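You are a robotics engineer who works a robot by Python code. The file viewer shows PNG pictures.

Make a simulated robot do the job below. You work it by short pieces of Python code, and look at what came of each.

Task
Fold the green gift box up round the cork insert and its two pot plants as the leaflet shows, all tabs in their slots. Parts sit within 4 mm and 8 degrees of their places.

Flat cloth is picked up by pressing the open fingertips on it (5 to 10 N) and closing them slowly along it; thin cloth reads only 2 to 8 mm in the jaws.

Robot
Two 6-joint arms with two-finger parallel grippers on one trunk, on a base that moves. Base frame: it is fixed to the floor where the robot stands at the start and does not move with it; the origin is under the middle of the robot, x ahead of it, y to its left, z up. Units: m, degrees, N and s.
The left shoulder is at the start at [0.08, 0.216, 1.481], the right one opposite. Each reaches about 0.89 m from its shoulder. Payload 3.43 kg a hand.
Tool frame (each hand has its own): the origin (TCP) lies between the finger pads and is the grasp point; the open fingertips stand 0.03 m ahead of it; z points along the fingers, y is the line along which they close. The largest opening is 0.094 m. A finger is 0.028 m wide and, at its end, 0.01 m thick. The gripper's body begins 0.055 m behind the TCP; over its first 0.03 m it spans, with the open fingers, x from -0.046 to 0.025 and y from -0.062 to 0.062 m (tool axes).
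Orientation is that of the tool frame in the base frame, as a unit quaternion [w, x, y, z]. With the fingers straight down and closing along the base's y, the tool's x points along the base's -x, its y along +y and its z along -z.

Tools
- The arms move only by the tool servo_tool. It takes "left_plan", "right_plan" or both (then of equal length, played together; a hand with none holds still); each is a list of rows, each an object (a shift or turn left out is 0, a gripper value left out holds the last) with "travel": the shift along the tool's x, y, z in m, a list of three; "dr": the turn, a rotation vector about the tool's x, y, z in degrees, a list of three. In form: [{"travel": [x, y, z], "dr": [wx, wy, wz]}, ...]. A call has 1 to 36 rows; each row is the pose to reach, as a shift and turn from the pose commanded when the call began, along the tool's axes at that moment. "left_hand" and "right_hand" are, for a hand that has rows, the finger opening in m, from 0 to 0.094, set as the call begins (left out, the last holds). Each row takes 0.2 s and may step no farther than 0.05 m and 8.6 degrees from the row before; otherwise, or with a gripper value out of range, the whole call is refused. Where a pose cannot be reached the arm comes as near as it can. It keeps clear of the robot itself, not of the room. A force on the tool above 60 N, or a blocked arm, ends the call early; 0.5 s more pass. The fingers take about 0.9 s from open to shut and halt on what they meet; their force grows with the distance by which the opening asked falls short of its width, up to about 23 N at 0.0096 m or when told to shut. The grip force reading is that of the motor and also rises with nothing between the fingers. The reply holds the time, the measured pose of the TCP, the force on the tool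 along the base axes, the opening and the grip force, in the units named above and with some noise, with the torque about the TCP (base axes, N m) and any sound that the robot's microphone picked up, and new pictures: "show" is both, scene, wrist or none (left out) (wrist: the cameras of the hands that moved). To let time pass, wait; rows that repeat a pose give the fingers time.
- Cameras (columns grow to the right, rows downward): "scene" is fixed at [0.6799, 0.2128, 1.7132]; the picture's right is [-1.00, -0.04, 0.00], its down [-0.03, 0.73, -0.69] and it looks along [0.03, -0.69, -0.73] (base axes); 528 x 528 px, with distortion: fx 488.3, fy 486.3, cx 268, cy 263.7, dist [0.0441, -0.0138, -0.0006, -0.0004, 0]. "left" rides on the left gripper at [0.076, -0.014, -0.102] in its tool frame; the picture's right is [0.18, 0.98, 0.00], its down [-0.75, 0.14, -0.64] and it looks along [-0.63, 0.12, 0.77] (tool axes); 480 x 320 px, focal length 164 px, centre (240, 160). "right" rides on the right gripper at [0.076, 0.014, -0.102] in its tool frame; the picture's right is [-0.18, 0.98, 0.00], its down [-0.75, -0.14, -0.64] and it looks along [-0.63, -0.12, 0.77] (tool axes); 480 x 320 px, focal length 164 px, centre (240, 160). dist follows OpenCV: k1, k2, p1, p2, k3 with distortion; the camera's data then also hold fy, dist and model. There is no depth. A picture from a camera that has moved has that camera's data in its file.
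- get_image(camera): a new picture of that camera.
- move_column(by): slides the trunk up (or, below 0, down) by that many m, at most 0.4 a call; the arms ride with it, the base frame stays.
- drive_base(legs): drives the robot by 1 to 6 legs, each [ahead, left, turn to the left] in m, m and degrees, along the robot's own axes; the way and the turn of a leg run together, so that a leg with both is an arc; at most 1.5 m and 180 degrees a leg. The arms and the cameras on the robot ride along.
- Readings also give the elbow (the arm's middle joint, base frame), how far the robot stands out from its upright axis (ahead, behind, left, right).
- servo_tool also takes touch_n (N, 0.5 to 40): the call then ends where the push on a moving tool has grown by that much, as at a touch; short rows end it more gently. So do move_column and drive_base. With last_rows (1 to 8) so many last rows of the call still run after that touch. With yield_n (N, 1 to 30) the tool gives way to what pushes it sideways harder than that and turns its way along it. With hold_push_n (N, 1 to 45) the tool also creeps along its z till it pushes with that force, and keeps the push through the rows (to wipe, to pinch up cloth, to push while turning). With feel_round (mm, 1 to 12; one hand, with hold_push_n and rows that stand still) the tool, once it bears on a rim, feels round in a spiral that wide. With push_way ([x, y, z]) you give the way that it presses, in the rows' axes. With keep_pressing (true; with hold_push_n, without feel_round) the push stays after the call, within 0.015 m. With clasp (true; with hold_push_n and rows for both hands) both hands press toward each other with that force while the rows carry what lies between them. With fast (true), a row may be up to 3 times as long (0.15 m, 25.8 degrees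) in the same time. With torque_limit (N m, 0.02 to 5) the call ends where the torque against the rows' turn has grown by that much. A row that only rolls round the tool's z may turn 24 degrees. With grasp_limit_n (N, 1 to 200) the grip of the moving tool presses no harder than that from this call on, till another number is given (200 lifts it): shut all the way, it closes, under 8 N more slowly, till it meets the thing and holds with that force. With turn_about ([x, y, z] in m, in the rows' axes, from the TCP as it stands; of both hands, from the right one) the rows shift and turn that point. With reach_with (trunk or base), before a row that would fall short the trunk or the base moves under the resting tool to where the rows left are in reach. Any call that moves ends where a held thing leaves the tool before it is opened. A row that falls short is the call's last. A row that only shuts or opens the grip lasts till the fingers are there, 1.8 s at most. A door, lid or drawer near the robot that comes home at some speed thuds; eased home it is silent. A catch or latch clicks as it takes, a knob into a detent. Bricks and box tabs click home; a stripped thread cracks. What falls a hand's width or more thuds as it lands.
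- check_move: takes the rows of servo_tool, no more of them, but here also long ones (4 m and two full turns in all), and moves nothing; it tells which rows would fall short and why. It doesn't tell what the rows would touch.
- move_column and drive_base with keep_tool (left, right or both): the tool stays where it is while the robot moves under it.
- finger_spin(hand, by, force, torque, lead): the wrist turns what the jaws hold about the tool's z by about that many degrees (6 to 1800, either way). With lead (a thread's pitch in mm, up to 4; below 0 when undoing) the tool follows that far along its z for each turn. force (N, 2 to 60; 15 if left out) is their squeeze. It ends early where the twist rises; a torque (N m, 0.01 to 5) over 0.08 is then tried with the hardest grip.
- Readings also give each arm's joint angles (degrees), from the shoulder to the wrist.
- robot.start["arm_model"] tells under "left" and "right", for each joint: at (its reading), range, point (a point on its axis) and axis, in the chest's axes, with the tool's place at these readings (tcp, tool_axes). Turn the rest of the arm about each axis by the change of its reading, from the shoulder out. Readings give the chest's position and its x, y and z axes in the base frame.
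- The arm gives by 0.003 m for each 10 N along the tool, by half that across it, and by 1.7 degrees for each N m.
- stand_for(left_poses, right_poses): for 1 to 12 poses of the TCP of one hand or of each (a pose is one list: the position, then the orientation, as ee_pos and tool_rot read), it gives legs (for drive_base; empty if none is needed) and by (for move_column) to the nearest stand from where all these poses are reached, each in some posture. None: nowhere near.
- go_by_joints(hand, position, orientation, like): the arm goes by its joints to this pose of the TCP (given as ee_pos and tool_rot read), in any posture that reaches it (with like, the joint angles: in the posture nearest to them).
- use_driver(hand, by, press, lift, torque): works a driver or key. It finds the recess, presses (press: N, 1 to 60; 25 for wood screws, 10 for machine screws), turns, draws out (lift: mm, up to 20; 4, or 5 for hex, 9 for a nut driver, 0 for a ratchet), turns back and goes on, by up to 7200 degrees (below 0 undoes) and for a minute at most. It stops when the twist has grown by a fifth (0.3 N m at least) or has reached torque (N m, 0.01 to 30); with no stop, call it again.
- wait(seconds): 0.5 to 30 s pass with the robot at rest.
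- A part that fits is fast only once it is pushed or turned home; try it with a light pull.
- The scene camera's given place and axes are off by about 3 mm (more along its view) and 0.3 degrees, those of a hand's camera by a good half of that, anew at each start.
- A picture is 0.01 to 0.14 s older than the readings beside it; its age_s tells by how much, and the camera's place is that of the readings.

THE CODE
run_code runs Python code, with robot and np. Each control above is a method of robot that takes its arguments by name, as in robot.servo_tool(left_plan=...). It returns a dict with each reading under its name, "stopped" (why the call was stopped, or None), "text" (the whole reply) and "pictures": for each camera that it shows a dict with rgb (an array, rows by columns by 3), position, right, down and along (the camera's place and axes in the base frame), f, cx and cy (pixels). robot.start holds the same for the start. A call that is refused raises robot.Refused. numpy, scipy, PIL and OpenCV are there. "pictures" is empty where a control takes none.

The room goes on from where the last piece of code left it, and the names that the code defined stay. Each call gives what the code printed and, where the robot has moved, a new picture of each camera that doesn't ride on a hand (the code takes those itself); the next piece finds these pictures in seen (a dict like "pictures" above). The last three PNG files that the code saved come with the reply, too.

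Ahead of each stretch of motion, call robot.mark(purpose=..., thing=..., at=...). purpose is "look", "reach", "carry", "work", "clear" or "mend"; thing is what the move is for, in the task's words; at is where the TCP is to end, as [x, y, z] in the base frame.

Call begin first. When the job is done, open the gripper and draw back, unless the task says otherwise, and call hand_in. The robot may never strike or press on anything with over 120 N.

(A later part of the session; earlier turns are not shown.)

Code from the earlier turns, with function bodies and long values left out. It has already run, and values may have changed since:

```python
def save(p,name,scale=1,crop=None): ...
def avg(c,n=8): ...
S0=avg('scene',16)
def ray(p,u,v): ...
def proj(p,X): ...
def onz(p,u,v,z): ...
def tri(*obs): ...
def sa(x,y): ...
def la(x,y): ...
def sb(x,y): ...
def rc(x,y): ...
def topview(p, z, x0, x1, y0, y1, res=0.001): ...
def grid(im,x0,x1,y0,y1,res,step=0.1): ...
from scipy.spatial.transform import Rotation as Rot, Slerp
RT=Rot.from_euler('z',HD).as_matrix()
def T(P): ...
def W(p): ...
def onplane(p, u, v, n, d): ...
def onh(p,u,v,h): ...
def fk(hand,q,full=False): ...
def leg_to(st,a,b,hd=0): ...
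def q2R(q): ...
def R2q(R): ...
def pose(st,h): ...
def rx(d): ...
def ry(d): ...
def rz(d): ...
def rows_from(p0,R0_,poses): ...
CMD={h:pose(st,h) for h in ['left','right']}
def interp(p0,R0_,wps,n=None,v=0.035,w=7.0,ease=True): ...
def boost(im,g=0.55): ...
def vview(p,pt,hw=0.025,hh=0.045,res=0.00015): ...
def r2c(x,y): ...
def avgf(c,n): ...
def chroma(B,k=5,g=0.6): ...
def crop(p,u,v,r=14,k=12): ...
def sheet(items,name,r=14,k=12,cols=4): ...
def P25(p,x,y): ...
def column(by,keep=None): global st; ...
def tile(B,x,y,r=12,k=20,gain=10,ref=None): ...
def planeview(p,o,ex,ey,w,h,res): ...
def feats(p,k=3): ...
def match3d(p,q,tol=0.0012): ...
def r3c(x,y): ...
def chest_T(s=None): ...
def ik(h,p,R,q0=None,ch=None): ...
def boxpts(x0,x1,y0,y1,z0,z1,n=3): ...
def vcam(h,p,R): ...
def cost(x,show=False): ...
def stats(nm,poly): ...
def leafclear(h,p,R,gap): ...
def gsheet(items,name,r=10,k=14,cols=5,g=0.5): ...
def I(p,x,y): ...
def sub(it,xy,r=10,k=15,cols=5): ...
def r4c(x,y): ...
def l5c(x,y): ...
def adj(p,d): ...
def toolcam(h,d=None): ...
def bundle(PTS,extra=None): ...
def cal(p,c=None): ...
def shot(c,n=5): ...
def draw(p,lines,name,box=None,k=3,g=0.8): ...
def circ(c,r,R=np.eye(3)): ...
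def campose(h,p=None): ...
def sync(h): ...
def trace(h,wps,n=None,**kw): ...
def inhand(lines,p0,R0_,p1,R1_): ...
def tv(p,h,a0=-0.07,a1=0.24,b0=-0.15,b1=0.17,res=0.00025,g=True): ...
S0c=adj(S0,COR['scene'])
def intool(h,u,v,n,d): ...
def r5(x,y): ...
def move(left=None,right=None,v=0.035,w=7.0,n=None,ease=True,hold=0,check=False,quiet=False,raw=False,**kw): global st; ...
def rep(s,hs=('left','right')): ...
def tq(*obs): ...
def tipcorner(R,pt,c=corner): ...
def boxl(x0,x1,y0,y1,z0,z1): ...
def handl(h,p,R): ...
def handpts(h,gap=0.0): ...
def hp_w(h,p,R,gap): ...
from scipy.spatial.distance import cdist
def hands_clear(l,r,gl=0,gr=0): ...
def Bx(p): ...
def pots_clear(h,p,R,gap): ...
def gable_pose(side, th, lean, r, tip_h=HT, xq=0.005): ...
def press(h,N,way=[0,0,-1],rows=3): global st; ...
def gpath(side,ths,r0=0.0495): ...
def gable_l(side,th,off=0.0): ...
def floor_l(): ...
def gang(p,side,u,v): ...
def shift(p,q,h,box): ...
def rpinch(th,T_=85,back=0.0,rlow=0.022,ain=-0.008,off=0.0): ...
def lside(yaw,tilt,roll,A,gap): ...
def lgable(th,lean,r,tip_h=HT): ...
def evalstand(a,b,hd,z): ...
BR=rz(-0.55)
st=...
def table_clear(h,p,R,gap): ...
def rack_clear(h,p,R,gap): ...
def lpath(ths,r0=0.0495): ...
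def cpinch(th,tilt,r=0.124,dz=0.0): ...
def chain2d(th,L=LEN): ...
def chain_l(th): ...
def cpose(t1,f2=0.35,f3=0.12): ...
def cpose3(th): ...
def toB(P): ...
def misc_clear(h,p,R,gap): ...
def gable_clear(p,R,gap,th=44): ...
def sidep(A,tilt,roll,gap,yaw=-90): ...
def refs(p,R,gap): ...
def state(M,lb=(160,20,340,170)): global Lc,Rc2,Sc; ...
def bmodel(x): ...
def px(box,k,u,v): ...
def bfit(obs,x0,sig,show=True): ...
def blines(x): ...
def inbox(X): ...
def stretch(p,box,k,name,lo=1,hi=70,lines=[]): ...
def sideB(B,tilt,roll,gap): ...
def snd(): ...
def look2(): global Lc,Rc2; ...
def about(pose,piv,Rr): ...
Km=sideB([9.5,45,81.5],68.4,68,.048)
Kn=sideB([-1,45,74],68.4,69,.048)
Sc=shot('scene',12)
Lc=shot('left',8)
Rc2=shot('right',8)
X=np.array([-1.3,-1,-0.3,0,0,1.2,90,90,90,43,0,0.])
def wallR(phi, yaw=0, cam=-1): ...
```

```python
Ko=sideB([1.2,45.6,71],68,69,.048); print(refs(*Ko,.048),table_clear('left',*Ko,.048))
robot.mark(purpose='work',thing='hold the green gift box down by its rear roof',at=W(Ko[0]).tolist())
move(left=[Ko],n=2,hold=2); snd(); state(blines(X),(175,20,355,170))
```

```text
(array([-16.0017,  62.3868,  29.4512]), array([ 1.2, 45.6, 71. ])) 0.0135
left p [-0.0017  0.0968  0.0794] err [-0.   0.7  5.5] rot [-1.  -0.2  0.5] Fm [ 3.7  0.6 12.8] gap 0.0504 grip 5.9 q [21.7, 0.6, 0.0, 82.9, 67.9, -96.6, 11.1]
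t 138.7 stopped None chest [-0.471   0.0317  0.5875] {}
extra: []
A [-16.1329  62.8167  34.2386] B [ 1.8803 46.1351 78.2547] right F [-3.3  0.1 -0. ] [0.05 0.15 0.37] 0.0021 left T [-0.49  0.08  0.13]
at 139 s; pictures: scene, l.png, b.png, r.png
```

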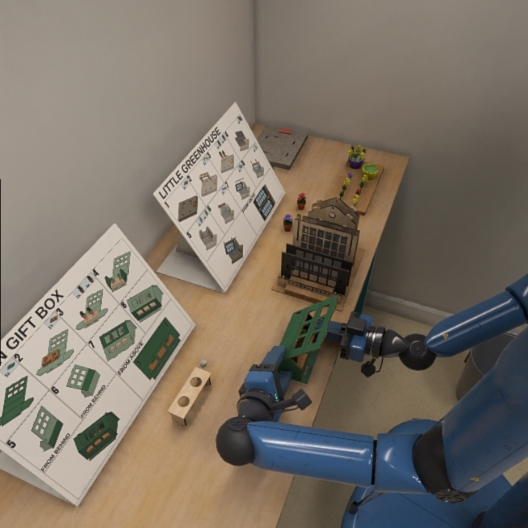

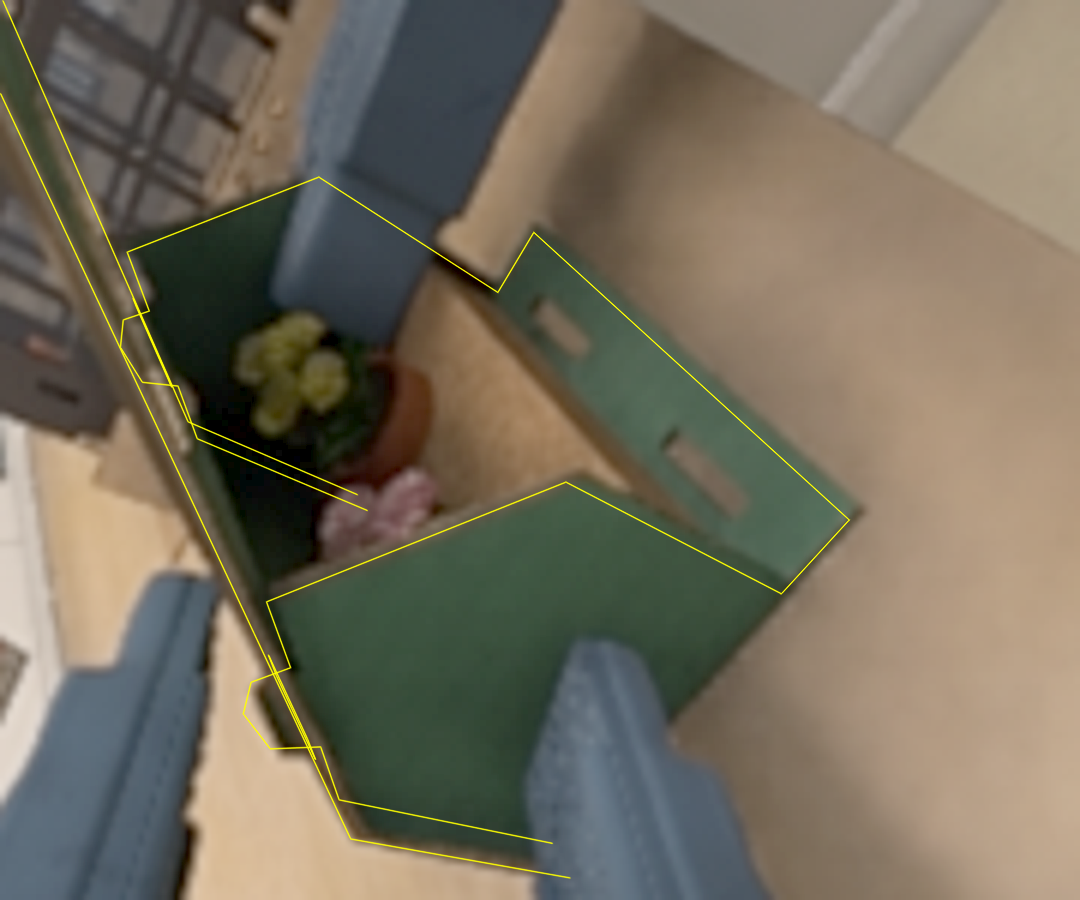

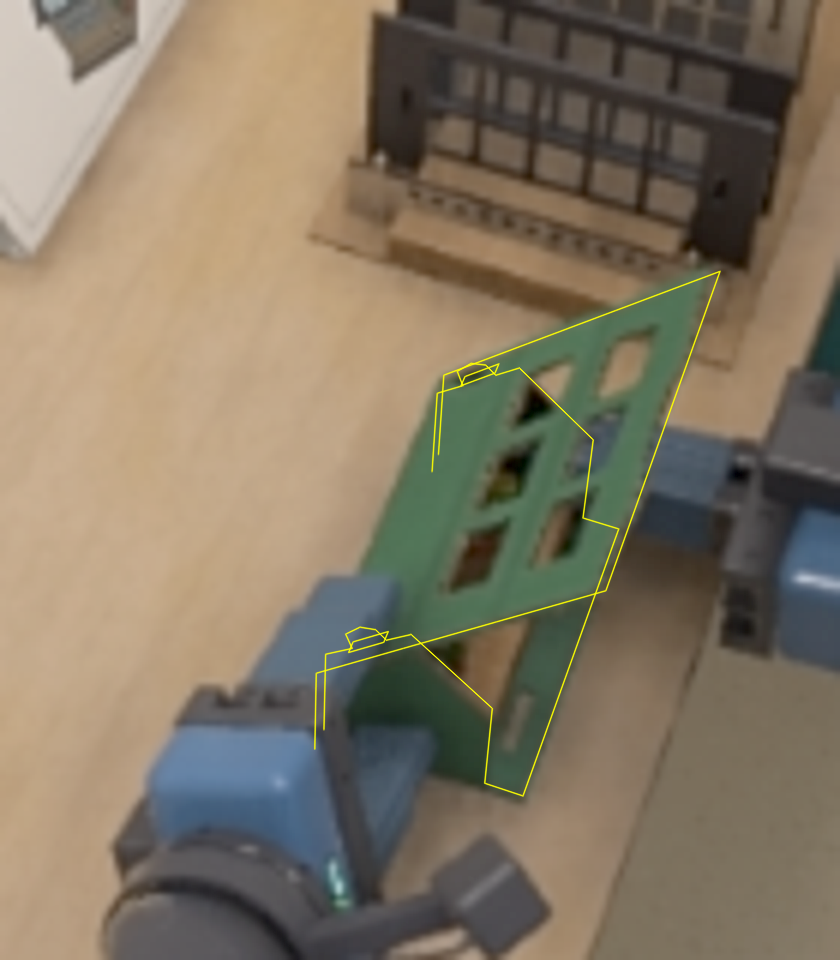

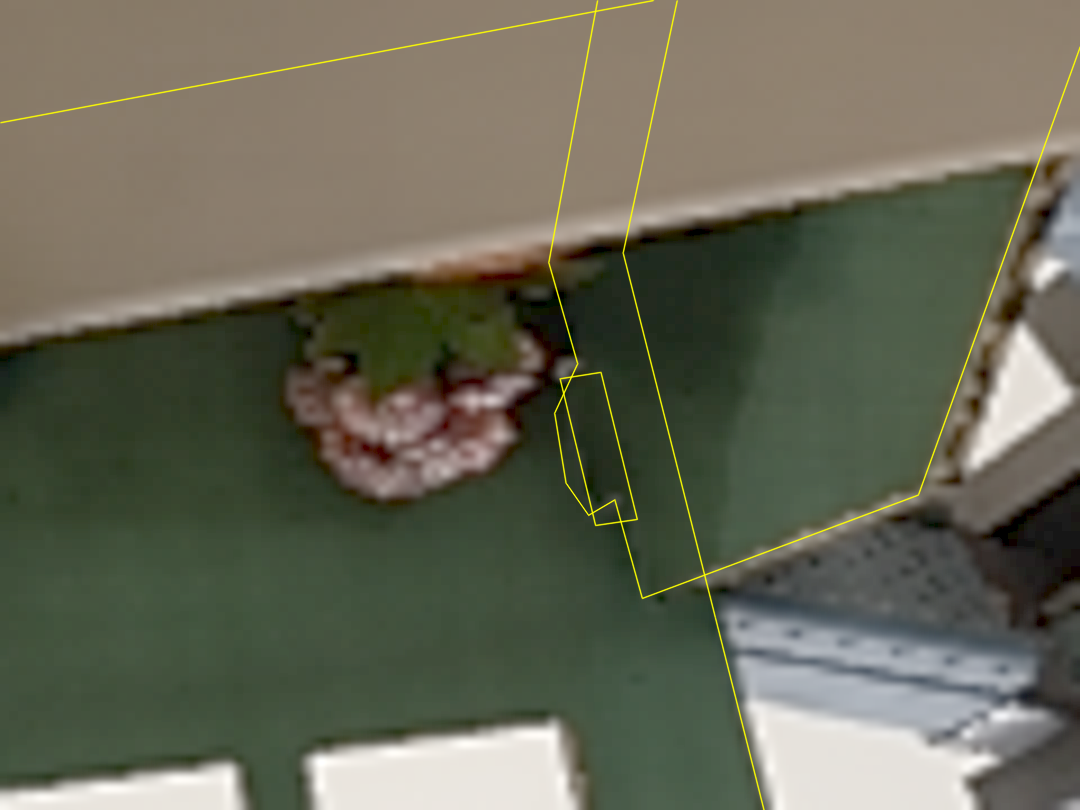

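```python
obs=[(Lc,(175,20),6,[(('F',-44,-60,0),538,225),(('F',-44,60,0),860,508),(('F',-30,60,0),790,585),(('G',1,-30,49.5,0),572,472),(('G',1,0,78.5,0),270,583),(('C',1,0,68.5),362,828)]),
 (Sc,(220,250),6,[(('F',-44,60,0),527,799),(('F',-30,60,0),489,787),(('C',3,49,-68.5,2),702,265),(('C',3,49,68.5,2),598,583),(('C',1,0,-68.5,2),440,376)])]
X=bfit(obs,[-1.3,-1,-0.3,0,0,1.2,90,90,90,42,0,0.],[2,2,.3,.2,.2,2,.5,.5,.3,5,.5,.5])
def wallpose(X,phi,dist,b=45,lift=0):
    F_,G_,C_,inv=bmodel(X); R=rz(X[5])@wallR(phi,0,-1); e=C_(3,0,b,1)
    return e-R[:,2]*(dist/1000+0.03)-R[:,1]*lift/1000,R
phi0=180-X[8:12].sum(); print('phi0',phi0)
p,R=CMD['right']; O1=(p-R[:,2]*0.042,R)
Pre=wallpose(X,phi0,72); print(toB(Pre[0]),np.round(Pre[1],2))
sl=Slerp([0,1],Rot.from_matrix(np.array([R,Pre[1]])))
O2=(Bx([-0.125,-0.045,0.017+0.085]),sl(0.25).as_matrix()); O3=(Bx([-0.135,0.0,0.017+0.165]),sl(0.65).as_matrix())
for P in interp(*CMD['right'],[O1,O2,O3,Pre],16):
    A_,r_=hp_w('right',*P,0.025); F_,G_,C_,inv=bmodel(X); Q=np.array([C_(k,s,b) for k in (2,3) for s in (0,15,30,45,53) for b in np.linspace(-68,68,10)])
    print(np.round(toB(P[0])),table_clear('right',*P,.025),rack_clear('right',*P,.025),round(hands_clear(CMD['left'],P,.05,.025),3),round((cdist(A_,Q)-r_[:,None]).min(),3))
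ok=move(right=[O1,O2,O3,Pre],check=True)
```

```text
x [-2.2 -0.5 -0.3 -0.   0.   1.6 90.4 90.  90.1 41.1 -0.  -0. ] cam [-0.3 -0.4 -0.   0.1  0.5 -0.5]
left ('F', -44, -60, 0) [-0.3  0.2]
left ('F', -44, 60, 0) [-0.2 -0. ]
left ('F', -30, 60, 0) [ 0.  -0.3]
left ('G', 1, -30, 49.5, 0) [ 0.4 -0.8]
left ('G', 1, 0, 78.5, 0) [0.5 0.8]
left ('C', 1, 0, 68.5) [-0.7  0.5]
scene ('F', -44, 60, 0) [-0.2  0.1]
scene ('F', -30, 60, 0) [-0.2  0. ]
scene ('C', 3, 49, -68.5, 2) [ 1.1 -0.5]
scene ('C', 3, 49, 68.5, 2) [-0.4 -0.2]
scene ('C', 1, 0, -68.5, 2) [ 0.1 -0.1]
phi0 48.863967404078295
[-99.6895  41.8767 194.1527] [[ 0.02 -0.75  0.66]
 [-1.   -0.01  0.01]
 [ 0.   -0.66 -0.75]]
[-55. -61.  40.] 0.0248 0.0646 0.09 0.039
[-83. -59.  46.] 0.0303 0.071 0.099 0.055
[-96. -55.  58.] 0.0394 0.0827 0.101 0.055
[-110.  -50.   71.] 0.0486 0.0934 0.107 0.056
[-123.  -46.   83.] 0.0589 0.1065 0.116 0.057
[-127.  -38.   98.] 0.0711 0.1207 0.117 0.049
[-128.  -30.  112.] 0.0837 0.1358 0.119 0.041
[-130.  -22.  127.] 0.0966 0.1515 0.123 0.032
[-132.  -14.  141.] 0.1098 0.1677 0.128 0.027
[-134.   -5.  155.] 0.1235 0.1841 0.134 0.029
[-133.    3.  167.] 0.134 0.1982 0.128 0.03
[-125.   12.  173.] 0.1382 0.2074 0.121 0.025
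[-118.   20.  179.] 0.1432 0.2143 0.114 0.021
[-111.   29.  185.] 0.1489 0.2202 0.107 0.02
[-103.   38.  191.] 0.1553 0.2266 0.101 0.021
[-100.   42.  194.] 0.1588 0.2299 0.098 0.022
17 right hand would fall short: row 5, 6, 7, 8, 9, 10, 11, 12, 13, 14, 15, 16, 17 (row 5: the arm would meet the robot's body; short by 0.008 m and 3.0 degrees; no clear posture reaches the last pose from here; it does with the base 0.0 m ahead and 0.1 to the left; it does with the tool turned by [11.0, 7.0, 7.0] degrees about the base axes; with reach_with the robot looks for a place from which the rows are in reach)
at 139 s; pictures: scene
```

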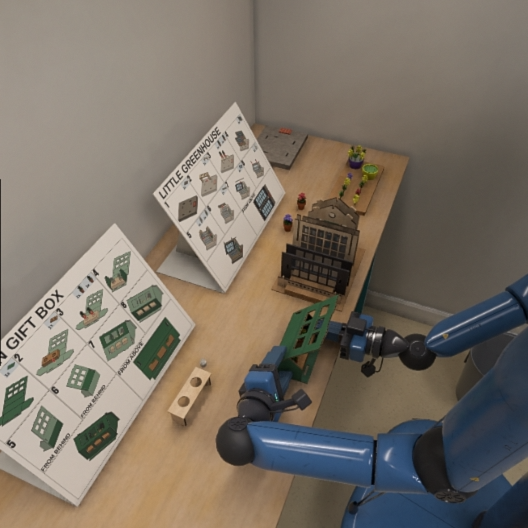

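```python
def pose7(P):
    q=Rot.from_matrix(RT@P[1]).as_quat(); return W(P[0]).tolist()+[q[3],q[0],q[1],q[2]]
def pushpose(X,tilt,Lp,gap,b=44):
    # Lp: (a,h) of lower finger's inner tip edge in box frame
    F_,G_,C_,inv=bmodel(X); R=rz(X[5])@wallR(90-tilt,0,-1)
    return F_([Lp[0],b,Lp[1]])-R@np.array([0,gap/2,0.03]),R
need=[Pre,wallpose(X,phi0,10),wallpose(X,20,10),wallpose(X,-10,10),wallpose(X,-32,10),wallpose(X,12,65),pushpose(X,45,(-62,130),.037),pushpose(X,62,(-73,75),.037),pushpose(X,75,(-58,36),.037),pushpose(X,80,(-33,21),.037)]
r=robot.stand_for(left_poses=[pose7(CMD['left'])],right_poses=[pose7(P) for P in need]); print(r['text'])
for P in interp(*CMD['right'],[O1,O2,O3,Pre],17)[:6]:
    q,e,pts=ik('right',*P); cp,cR=chest_T(); print(np.round(q),np.round(cR.T@(pts[3]-cp),3),np.round(cR.T@(pts[5]-cp),3))
q=np.array([-61,-1,0,113,-33,-80,-44.])
for P in need:
    q,e,pts=ik('right',*P,q); print(np.round(q),round(e,1),np.round(cR.T@(pts[3]-cp),3),np.round(cR.T@(pts[5]-cp),3), robot.stand_for(right_poses=[pose7(P)])['text'][:100])
```

```text
legs: [[-0.075, 0.075, 0.0]]
by: -0.1
[ -53.  -14.    0.   82. -107.  -44.  117.] [ 0.047 -0.259 -0.36 ] [ 0.216 -0.034 -0.513]
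[ -58.  -18.    0.   87. -103.  -47.  113.] [ 0.039 -0.28  -0.356] [ 0.189 -0.041 -0.506]
[-60. -21.   0.  93. -97. -45. 101.] [ 0.032 -0.297 -0.352] [ 0.179 -0.047 -0.486]
[-62. -24.   0.  99. -90. -44.  89.] [ 0.027 -0.313 -0.347] [ 0.169 -0.052 -0.465]
[-64. -26.   0. 104. -83. -45.  76.] [ 0.025 -0.327 -0.342] [ 0.159 -0.055 -0.443]
[-65. -27.   0. 109. -75. -45.  62.] [ 0.024 -0.334 -0.34 ] [ 0.156 -0.054 -0.42 ]
[-64.  -1.   0. 124. -31. -93. -49.] 0.0 [ 0.093 -0.19  -0.363] [ 0.22   0.068 -0.222] legs: [[0.0, 0.075, 0.0]]
by: 0.0
[-58.   0.   0. 114. -28. -83. -49.] 0.0 [ 0.099 -0.184 -0.362] [ 0.259  0.077 -0.269] legs: []
by: 0.0
[-68.  -9.   0. 105. -63. -60. -19.] 0.0 [ 0.072 -0.235 -0.363] [ 0.192  0.061 -0.369] legs: [[-0.075, 0.0, 0.0]]
by: 0.0
[ -70.   -6.    0.   78. -112.  -63.   26.] 0.0 [ 0.08  -0.215 -0.364] [ 0.181  0.059 -0.496] legs: [[-0.075, 0.0, 0.0]]
by: -0.1
[ -65.    8.    0.   42. -138.  -86.   53.] 0.0 [ 0.118 -0.134 -0.353] [ 0.214  0.066 -0.583] legs: [[0.0, 0.075, 0.0]]
by: -0.1
[-79. -14.   0. 105. -76. -67.  -7.] 0.0 [ 0.07  -0.265 -0.361] [ 0.13   0.047 -0.391] legs: [[-0.075, 0.075, 0.0]]
by: 0.0
[-62.  -2.   0. 118. -32. -83. -47.] 0.0 [ 0.09  -0.197 -0.363] [ 0.234  0.07  -0.262] legs: [[0.0, 0.075, 0.0]]
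by: 0.0
[-70. -10.   0. 106. -55. -65. -22.] 0.0 [ 0.07  -0.243 -0.363] [ 0.179  0.057 -0.369] legs: [[-0.075, 0.0, 0.0]]
by: 0.0
[-72.  -9.   0.  89. -79. -57.   3.] 0.0 [ 0.073 -0.235 -0.364] [ 0.17   0.055 -0.456] legs: [[-0.075, 0.075, 0.0]]
by: 0.0
[-68.  -5.   0.  79. -90. -54.  13.] 0.0 [ 0.081 -0.213 -0.364] [ 0.189  0.06  -0.491] legs: [[0.0, 0.075, 0.0]]
by: 0.0
at 139 s; pictures: scene
```

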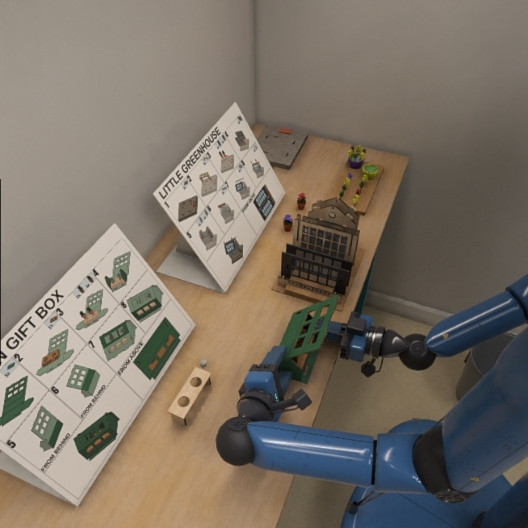

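```python
cp,cR=chest_T()
for d in ([-0.075,0.075,0],[-0.075,0.075,-0.1],[-0.09,0.09,-0.1]):
    ch=(cp+cR@np.array(d),cR); print(d)
    q,e,pts=ik('left',*CMD['left'],None,ch); print(' L',np.round(q),round(e,1),np.round(pts[3],3),np.round(pts[5],3))
    q=np.array([-51,-1,0,113,-33,-80,-44.])
    for P in need:
        q,e,pts=ik('right',*P,q,ch); print('  ',np.round(q),round(e,1),np.round(cR.T@(pts[3]-ch[0]),3),np.round(cR.T@(pts[5]-ch[0]),3))
print(st['stands out'],st['trunk travel left (down, up)'])
draw(S0c if 'S0c' in globals() else S0,[],'b.png',None,2,0.8);
```

```text
[-0.075, 0.075, 0]
 L [  8.  10.   0.  71.  69. -83.  14.] 0.0 [-0.307  0.308  0.237] [0.    0.286 0.151]
   [-44.  -4.   0. 127. -20. -86. -64.] 0.0 [ 0.089 -0.207 -0.364] [ 0.295 -0.007 -0.222]
   [-40.  -1.   0. 115. -18. -77. -64.] 0.0 [ 0.102 -0.197 -0.363] [ 0.334  0.002 -0.269]
   [-47. -13.   0. 108. -52. -42. -33.] 0.0 [ 0.05  -0.248 -0.361] [ 0.267 -0.014 -0.369]
   [ -49.  -10.    0.   82. -126.  -45.   38.] 0.0 [ 0.063 -0.234 -0.363] [ 0.256 -0.016 -0.496]
   [ -45.    5.    0.   47. -153.  -76.   65.] 0.0 [ 0.127 -0.168 -0.358] [ 0.289 -0.009 -0.583]
   [-56. -20.   0. 110. -73. -45. -12.] 0.0 [ 0.029 -0.292 -0.352] [ 0.205 -0.028 -0.391]
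   [-43.  -5.   0. 120. -21. -75. -62.] 0.0 [ 0.086 -0.21  -0.364] [ 0.309 -0.005 -0.262]
   [-49. -15.   0. 110. -44. -48. -38.] 0.0 [ 0.043 -0.258 -0.36 ] [ 0.254 -0.018 -0.369]
   [-50. -14.   0.  93. -79. -36.  -2.] 0.0 [ 0.048 -0.253 -0.361] [ 0.245 -0.02  -0.456]
   [-47.  -9.   0.  82. -97. -34.  15.] 0.0 [ 0.065 -0.231 -0.363] [ 0.264 -0.015 -0.491]
[-0.075, 0.075, -0.1]
 L [  8.   8.   0.  91.  68. -90.  31.] 0.0 [-0.318  0.309  0.134] [0.    0.286 0.151]
   [ -44.    7.    0.  137.  -21. -106.  -71.] 0.0 [ 0.138 -0.16  -0.355] [ 0.295 -0.007 -0.122]
   [-40.   6.   0. 126. -18. -95. -70.] 0.0 [ 0.137 -0.166 -0.356] [ 0.334  0.002 -0.169]
   [-47. -11.   0. 124. -40. -55. -51.] 0.0 [ 0.059 -0.238 -0.363] [ 0.267 -0.014 -0.269]
   [ -48.  -14.    0.  104. -106.  -37.   13.] 0.0 [ 0.046 -0.254 -0.36 ] [ 0.256 -0.016 -0.396]
   [ -45.   -6.    0.   81. -147.  -56.   52.] 0.0 [ 0.078 -0.217 -0.364] [ 0.289 -0.009 -0.483]
   [-56. -20.   0. 128. -58. -52. -34.] 0.0 [ 0.031 -0.288 -0.353] [ 0.205 -0.028 -0.291]
   [-43.   4.   0. 131. -21. -94. -69.] 0.0 [ 0.124 -0.175 -0.359] [ 0.309 -0.005 -0.162]
   [-49. -13.   0. 126. -36. -62. -52.] 0.0 [ 0.052 -0.248 -0.362] [ 0.254 -0.018 -0.269]
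   [-50. -16.   0. 113. -59. -43. -29.] 0.0 [ 0.039 -0.264 -0.359] [ 0.245 -0.02  -0.356]
   [-47. -13.   0. 104. -71. -36. -16.] 0.0 [ 0.048 -0.25  -0.361] [ 0.264 -0.015 -0.391]
[-0.09, 0.09, -0.1]
 L [  5.  10.   0.  89.  67. -88.  31.] 0.0 [-0.317  0.322  0.138] [0.    0.286 0.151]
   [ -40.    7.    0.  136.  -18. -105.  -74.] 0.0 [ 0.142 -0.163 -0.355] [ 0.31  -0.022 -0.122]
   [-37.   6.   0. 126. -16. -94. -72.] 0.0 [ 0.142 -0.169 -0.356] [ 0.349 -0.013 -0.169]
   [-43. -11.   0. 124. -36. -52. -55.] 0.0 [ 0.057 -0.236 -0.363] [ 0.282 -0.029 -0.269]
   [ -44.  -14.    0.  104. -108.  -32.   16.] 0.0 [ 0.042 -0.252 -0.36 ] [ 0.271 -0.031 -0.396]
   [ -41.   -6.    0.   81. -151.  -54.   56.] 0.0 [ 0.078 -0.217 -0.364] [ 0.304 -0.024 -0.483]
   [-51. -20.   0. 128. -54. -48. -38.] 0.0 [ 0.022 -0.286 -0.353] [ 0.22  -0.043 -0.291]
   [-39.   4.   0. 131. -18. -93. -72.] 0.0 [ 0.128 -0.177 -0.359] [ 0.324 -0.02  -0.162]
   [-44. -13.   0. 126. -32. -60. -57.] 0.0 [ 0.049 -0.246 -0.362] [ 0.269 -0.033 -0.269]
   [-45. -16.   0. 113. -55. -39. -32.] 0.0 [ 0.034 -0.261 -0.358] [ 0.26  -0.035 -0.356]
   [-43. -13.   0. 104. -69. -32. -19.] 0.0 [ 0.046 -0.247 -0.361] [ 0.279 -0.03  -0.391]
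[0.482, 0.404, 0.403, 0.336] [-0.703, 0.137]
at 139 s; pictures: b.png
```

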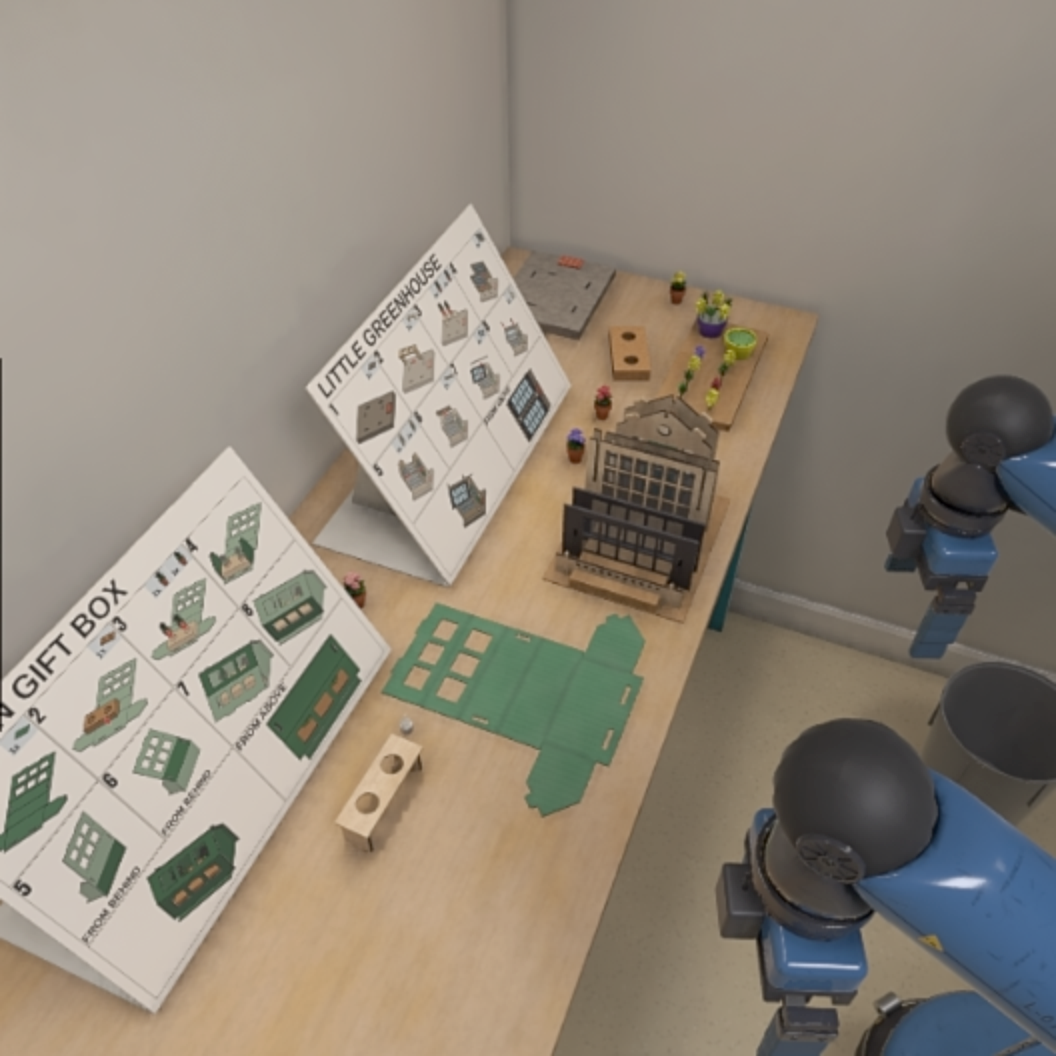

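```python
p,R=CMD['right']; O1=(p-R[:,2]*0.045,R)
robot.mark(purpose='clear',thing='right gable of the green gift box',at=W(O1[0]).tolist())
move(right=[CMD['right']]*2+interp(p,R,[O1],3),raw=True,right_hand=0.009); snd()
state(blines(X),(175,20,355,170))
```

```text
right p [-0.0896 -0.048   0.0595] err [ 0.7 -0.3  0.6] rot [0.2 0.4 0. ] F [ 0.3 -0.1 -0.3] gap 0.0085 grip 0.1 q [-58.0, -17.7, 0.0, 86.1, -102.9, -47.9, 115.4]
t 140.7 stopped None chest [-0.4704  0.0315  0.5875] {}
extra: []
A [-14.6449  61.5286  33.6408] B [ 3.2313 44.8188 77.1292] right F [ 0.3 -0.1 -0.3] [-0.02 -0.01  0.02] 0.0085 left T [-0.35  0.07  0.13]
at 141 s; pictures: scene, l.png, b.png, r.png
```

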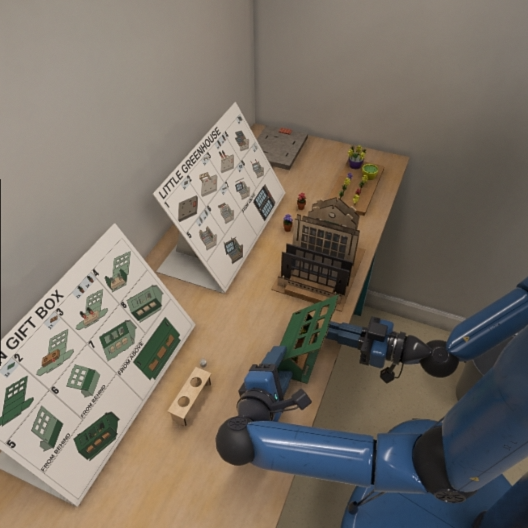

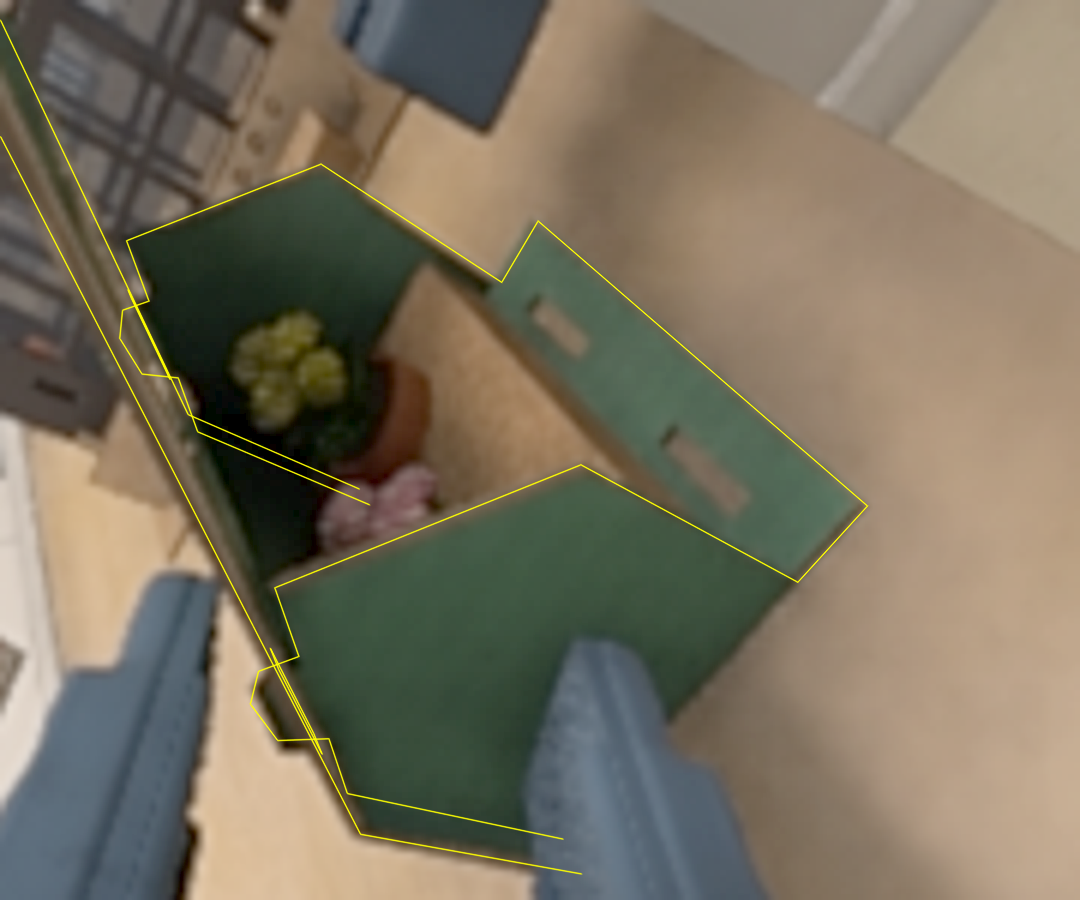

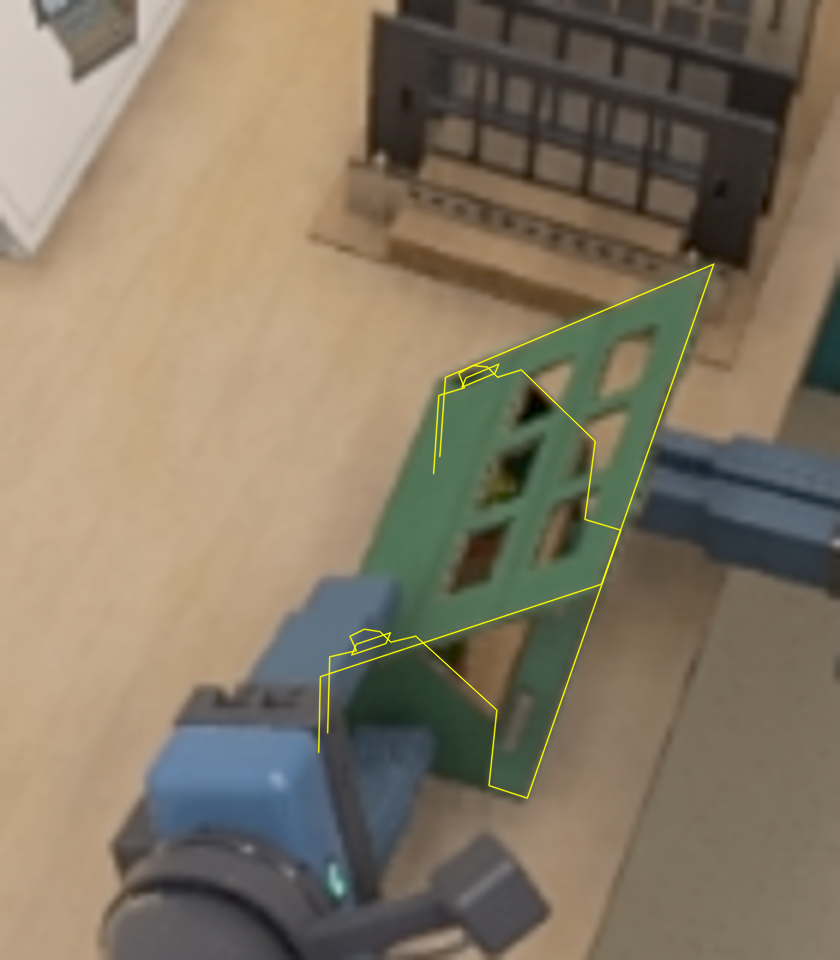

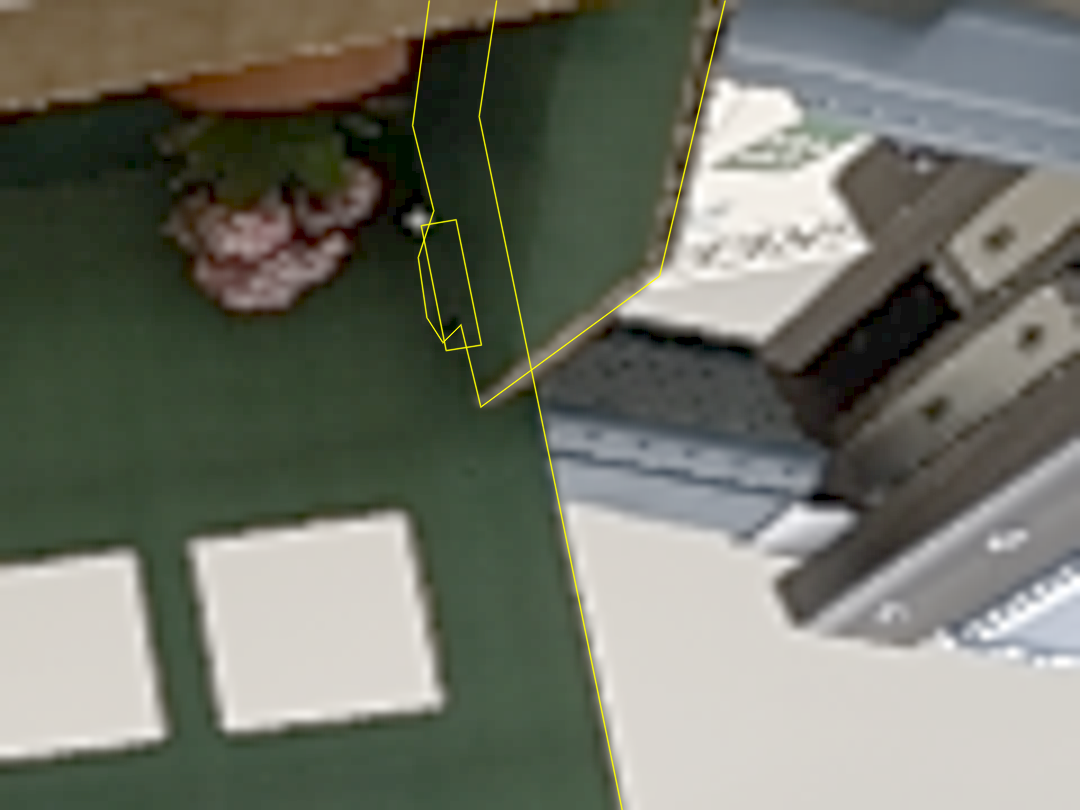

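```python
def cork_l(X,d=(0,0)):
    F_,G_,C_,inv=bmodel(np.array(X,float)); c=[(-27.5,-55),(-27.5,55),(27.5,55),(27.5,-55),(-27.5,-55)]
    return [[F_([a+d[0],b+d[1],20]) for a,b in c],[F_([-27.5+d[0],b+d[1],h]) for b,h in [(-55,20),(-55,0),(55,0),(55,20)]]]
cp0,cR0=chest_T()
robot.mark(purpose='reach',thing='front wall of the green gift box',at=W(Pre[0]).tolist())
st=robot.drive_base(legs=[[-0.085,0.085,0]],keep_tool='left')
cp1,cR1=chest_T(); Q=cR1@cR0.T; h_=CMD['right'][0][2]
CMD['right']=(cp1+Q@(CMD['right'][0]-cp0),Q@CMD['right'][1]); CMD['right'][0][2]=h_
rep(st); snd()
state(blines(X)+cork_l(X),(175,20,355,170)); draw(Rc2,blines(X)+cork_l(X),'r.png',(100,30,360,200),4,0.6);
```

```text
left p [-0.003   0.0952  0.0769] err [-1.3 -0.9  3.1] rot [-0.5 -0.3  0.4] F [0.7 0.2 4.8] gap 0.0489 grip 2.3 q [6.3, 11.3, 0.0, 69.7, 69.4, -81.6, 14.4]
right p [-0.1581  0.0508  0.06  ] err [1.5 1.7 1.1] rot [0.2 0.4 0.5] F [ 0.5 -0.6  0.4] gap 0.0085 grip 0.0 q [-58.0, -17.7, 0.0, 86.0, -103.0, -48.0, 115.4]
t 143.9 stopped None chest [-0.539   0.1315  0.5867] {}
extra: []
A [-17.171   61.2426  32.2193] B [ 0.2667 44.648  74.784 ] right F [ 0.5 -0.6  0.4] [-0.01 -0.03 -0.03] 0.0085 left T [-0.17  0.04  0.03]
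at 144 s; pictures: scene, l.png, b.png, r.png
```

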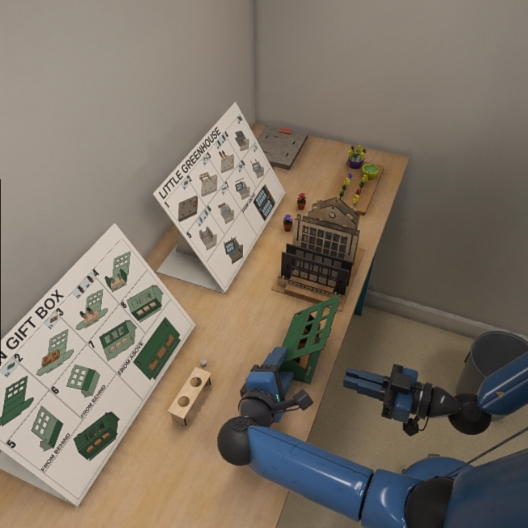

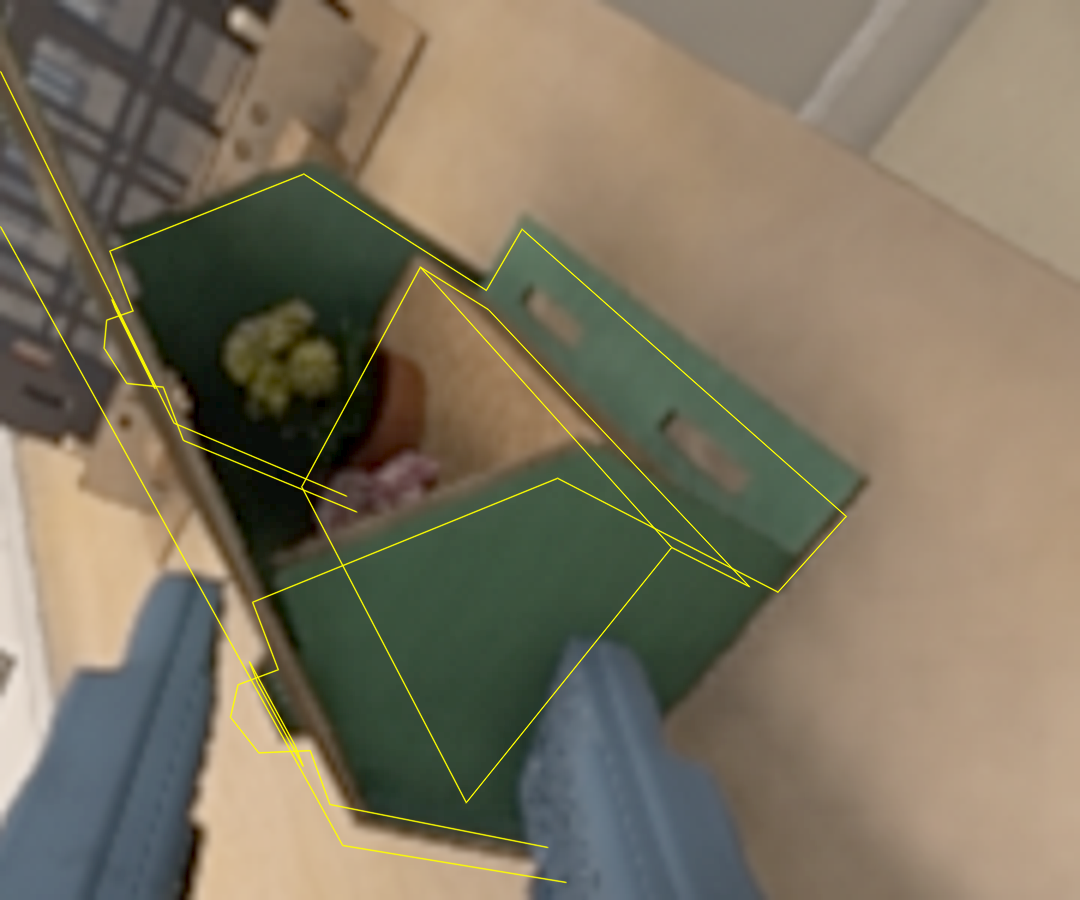

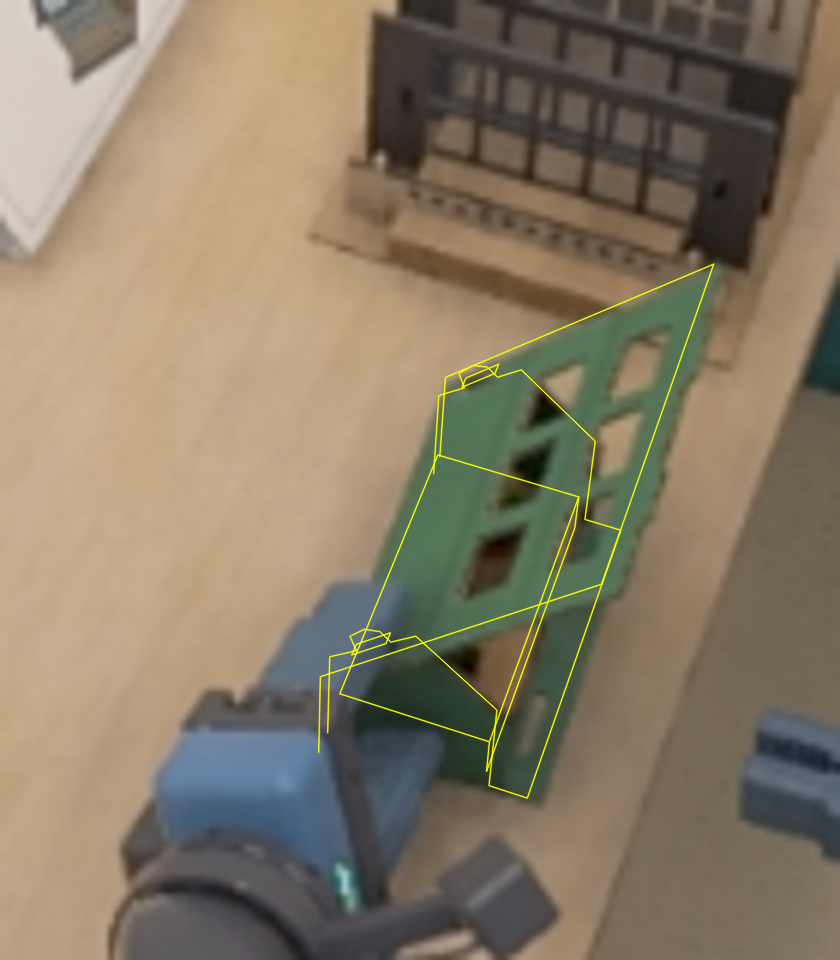

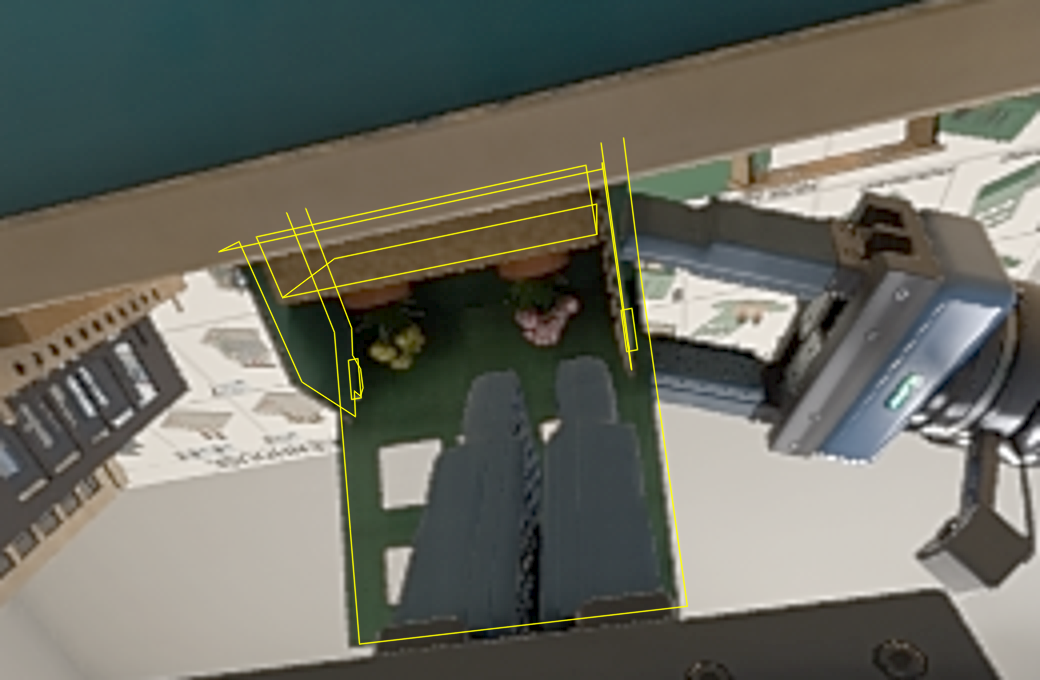

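```python
obs=[(Lc,(175,20),6,[(('F',-44,-60,0),525,212),(('F',-44,60,0),867,476),(('F',-30,60,0),797,555),(('G',1,-30,49.5,0),588,436),(('G',1,0,78.5,0),270,555),(('C',1,0,68.5),365,812),(('G',-1,-30,49.5,0),310,158)]),
 (Sc,(220,250),6,[(('F',-44,60,0),543,803),(('F',-30,60,0),505,790),(('C',3,49,-68.5,2),720,268),(('C',3,49,68.5,2),620,592)]),
 (Rc2,(100,30),4,[(('C',3,49,-68.5,0),350,644),(('C',3,49,68.5,0),680,608),(('G',-1,-30,49.5,0),300,383)])]
X=bfit(obs,[-6,-1,-0.3,0,0,2,90,90,90,42,0,0.],[4,2,.3,.2,.2,2,.5,.5,.3,5,.5,.5]); inbox(X)
phi0=180-X[8:12].sum(); Pre=wallpose(X,phi0,72)
sl=Slerp([0,1],Rot.from_matrix(np.array([CMD['right'][1],Pre[1]])))
O2=(Bx([-0.14,0.04,0.017+0.15]),sl(0.68).as_matrix())
F_,G_,C_,inv=bmodel(X); Q=np.array([C_(k,s,b) for k in (2,3) for s in (0,15,30,45,53) for b in np.linspace(-68,68,10)])
for P in interp(*CMD['right'],[O2,Pre],10):
    A_,r_=hp_w('right',*P,0.025)
    print(np.round(toB(P[0])),table_clear('right',*P,.025),round(hands_clear(CMD['left'],P,.05,.025),3),round((cdist(A_,Q)-r_[:,None]).min(),3))
need=[Pre,wallpose(X,phi0,10),wallpose(X,20,10),wallpose(X,-10,10),wallpose(X,-22,10),wallpose(X,-32,10),wallpose(X,12,10),wallpose(X,12,60),pushpose(X,45,(-62,130),.037),pushpose(X,62,(-73,75),.037),pushpose(X,75,(-58,36),.037),pushpose(X,80,(-33,21),.037)]
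move(right=interp(*CMD['right'],[O2],5)+need,raw=True,check=True)
stretch(Rc2,(150,60,280,130),9,'r.png',hi=60); stretch(Lc,(215,35,295,115),12,'l.png',hi=60,lines=blines(X)[:3]+cork_l(X))
```

```text
x [-4.2 -1.2 -0.4 -0.1 -0.   2.9 90.2 90.2 90.  42.5  0.  -0. ] cam [-0.9 -0.8 -0.3 -0.3  0.8 -0.6  1.3 -0.  -0.4]
left ('F', -44, -60, 0) [0.2 0.1]
left ('F', -44, 60, 0) [ 0.1 -0.1]
left ('F', -30, 60, 0) [ 0.3 -0.1]
left ('G', 1, -30, 49.5, 0) [-1.  -0.8]
left ('G', 1, 0, 78.5, 0) [0.8 0.9]
left ('C', 1, 0, 68.5) [-0.3  0.7]
left ('G', -1, -30, 49.5, 0) [-0.1 -0.3]
scene ('F', -44, 60, 0) [-0.2 -0.3]
scene ('F', -30, 60, 0) [-0.3 -0.1]
scene ('C', 3, 49, -68.5, 2) [ 0.4 -0.3]
scene ('C', 3, 49, 68.5, 2) [ 0.2 -0.4]
right ('C', 3, 49, -68.5, 0) [0.1 0.2]
right ('C', 3, 49, 68.5, 0) [0.7 1. ]
right ('G', -1, -30, 49.5, 0) [-0.7 -0.3]
A,B in box [-6.6757 62.8697 32.8348] [ 9.9058 45.333  75.3639]
[-151.   35.   51.] 0.0459 0.104 0.095
[-149.   36.   68.] 0.0565 0.108 0.079
[-147.   37.   86.] 0.0683 0.109 0.065
[-145.   38.  104.] 0.0811 0.103 0.05
[-143.   39.  121.] 0.0949 0.1 0.038
[-141.   39.  139.] 0.1098 0.099 0.028
[-136.   40.  155.] 0.1233 0.098 0.022
[-124.   39.  170.] 0.135 0.098 0.017
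[-113.   39.  184.] 0.1486 0.1 0.018
[-107.   39.  191.] 0.1561 0.101 0.022
None every row is in reach
at 144 s; pictures: scene, r.png, l.png
```

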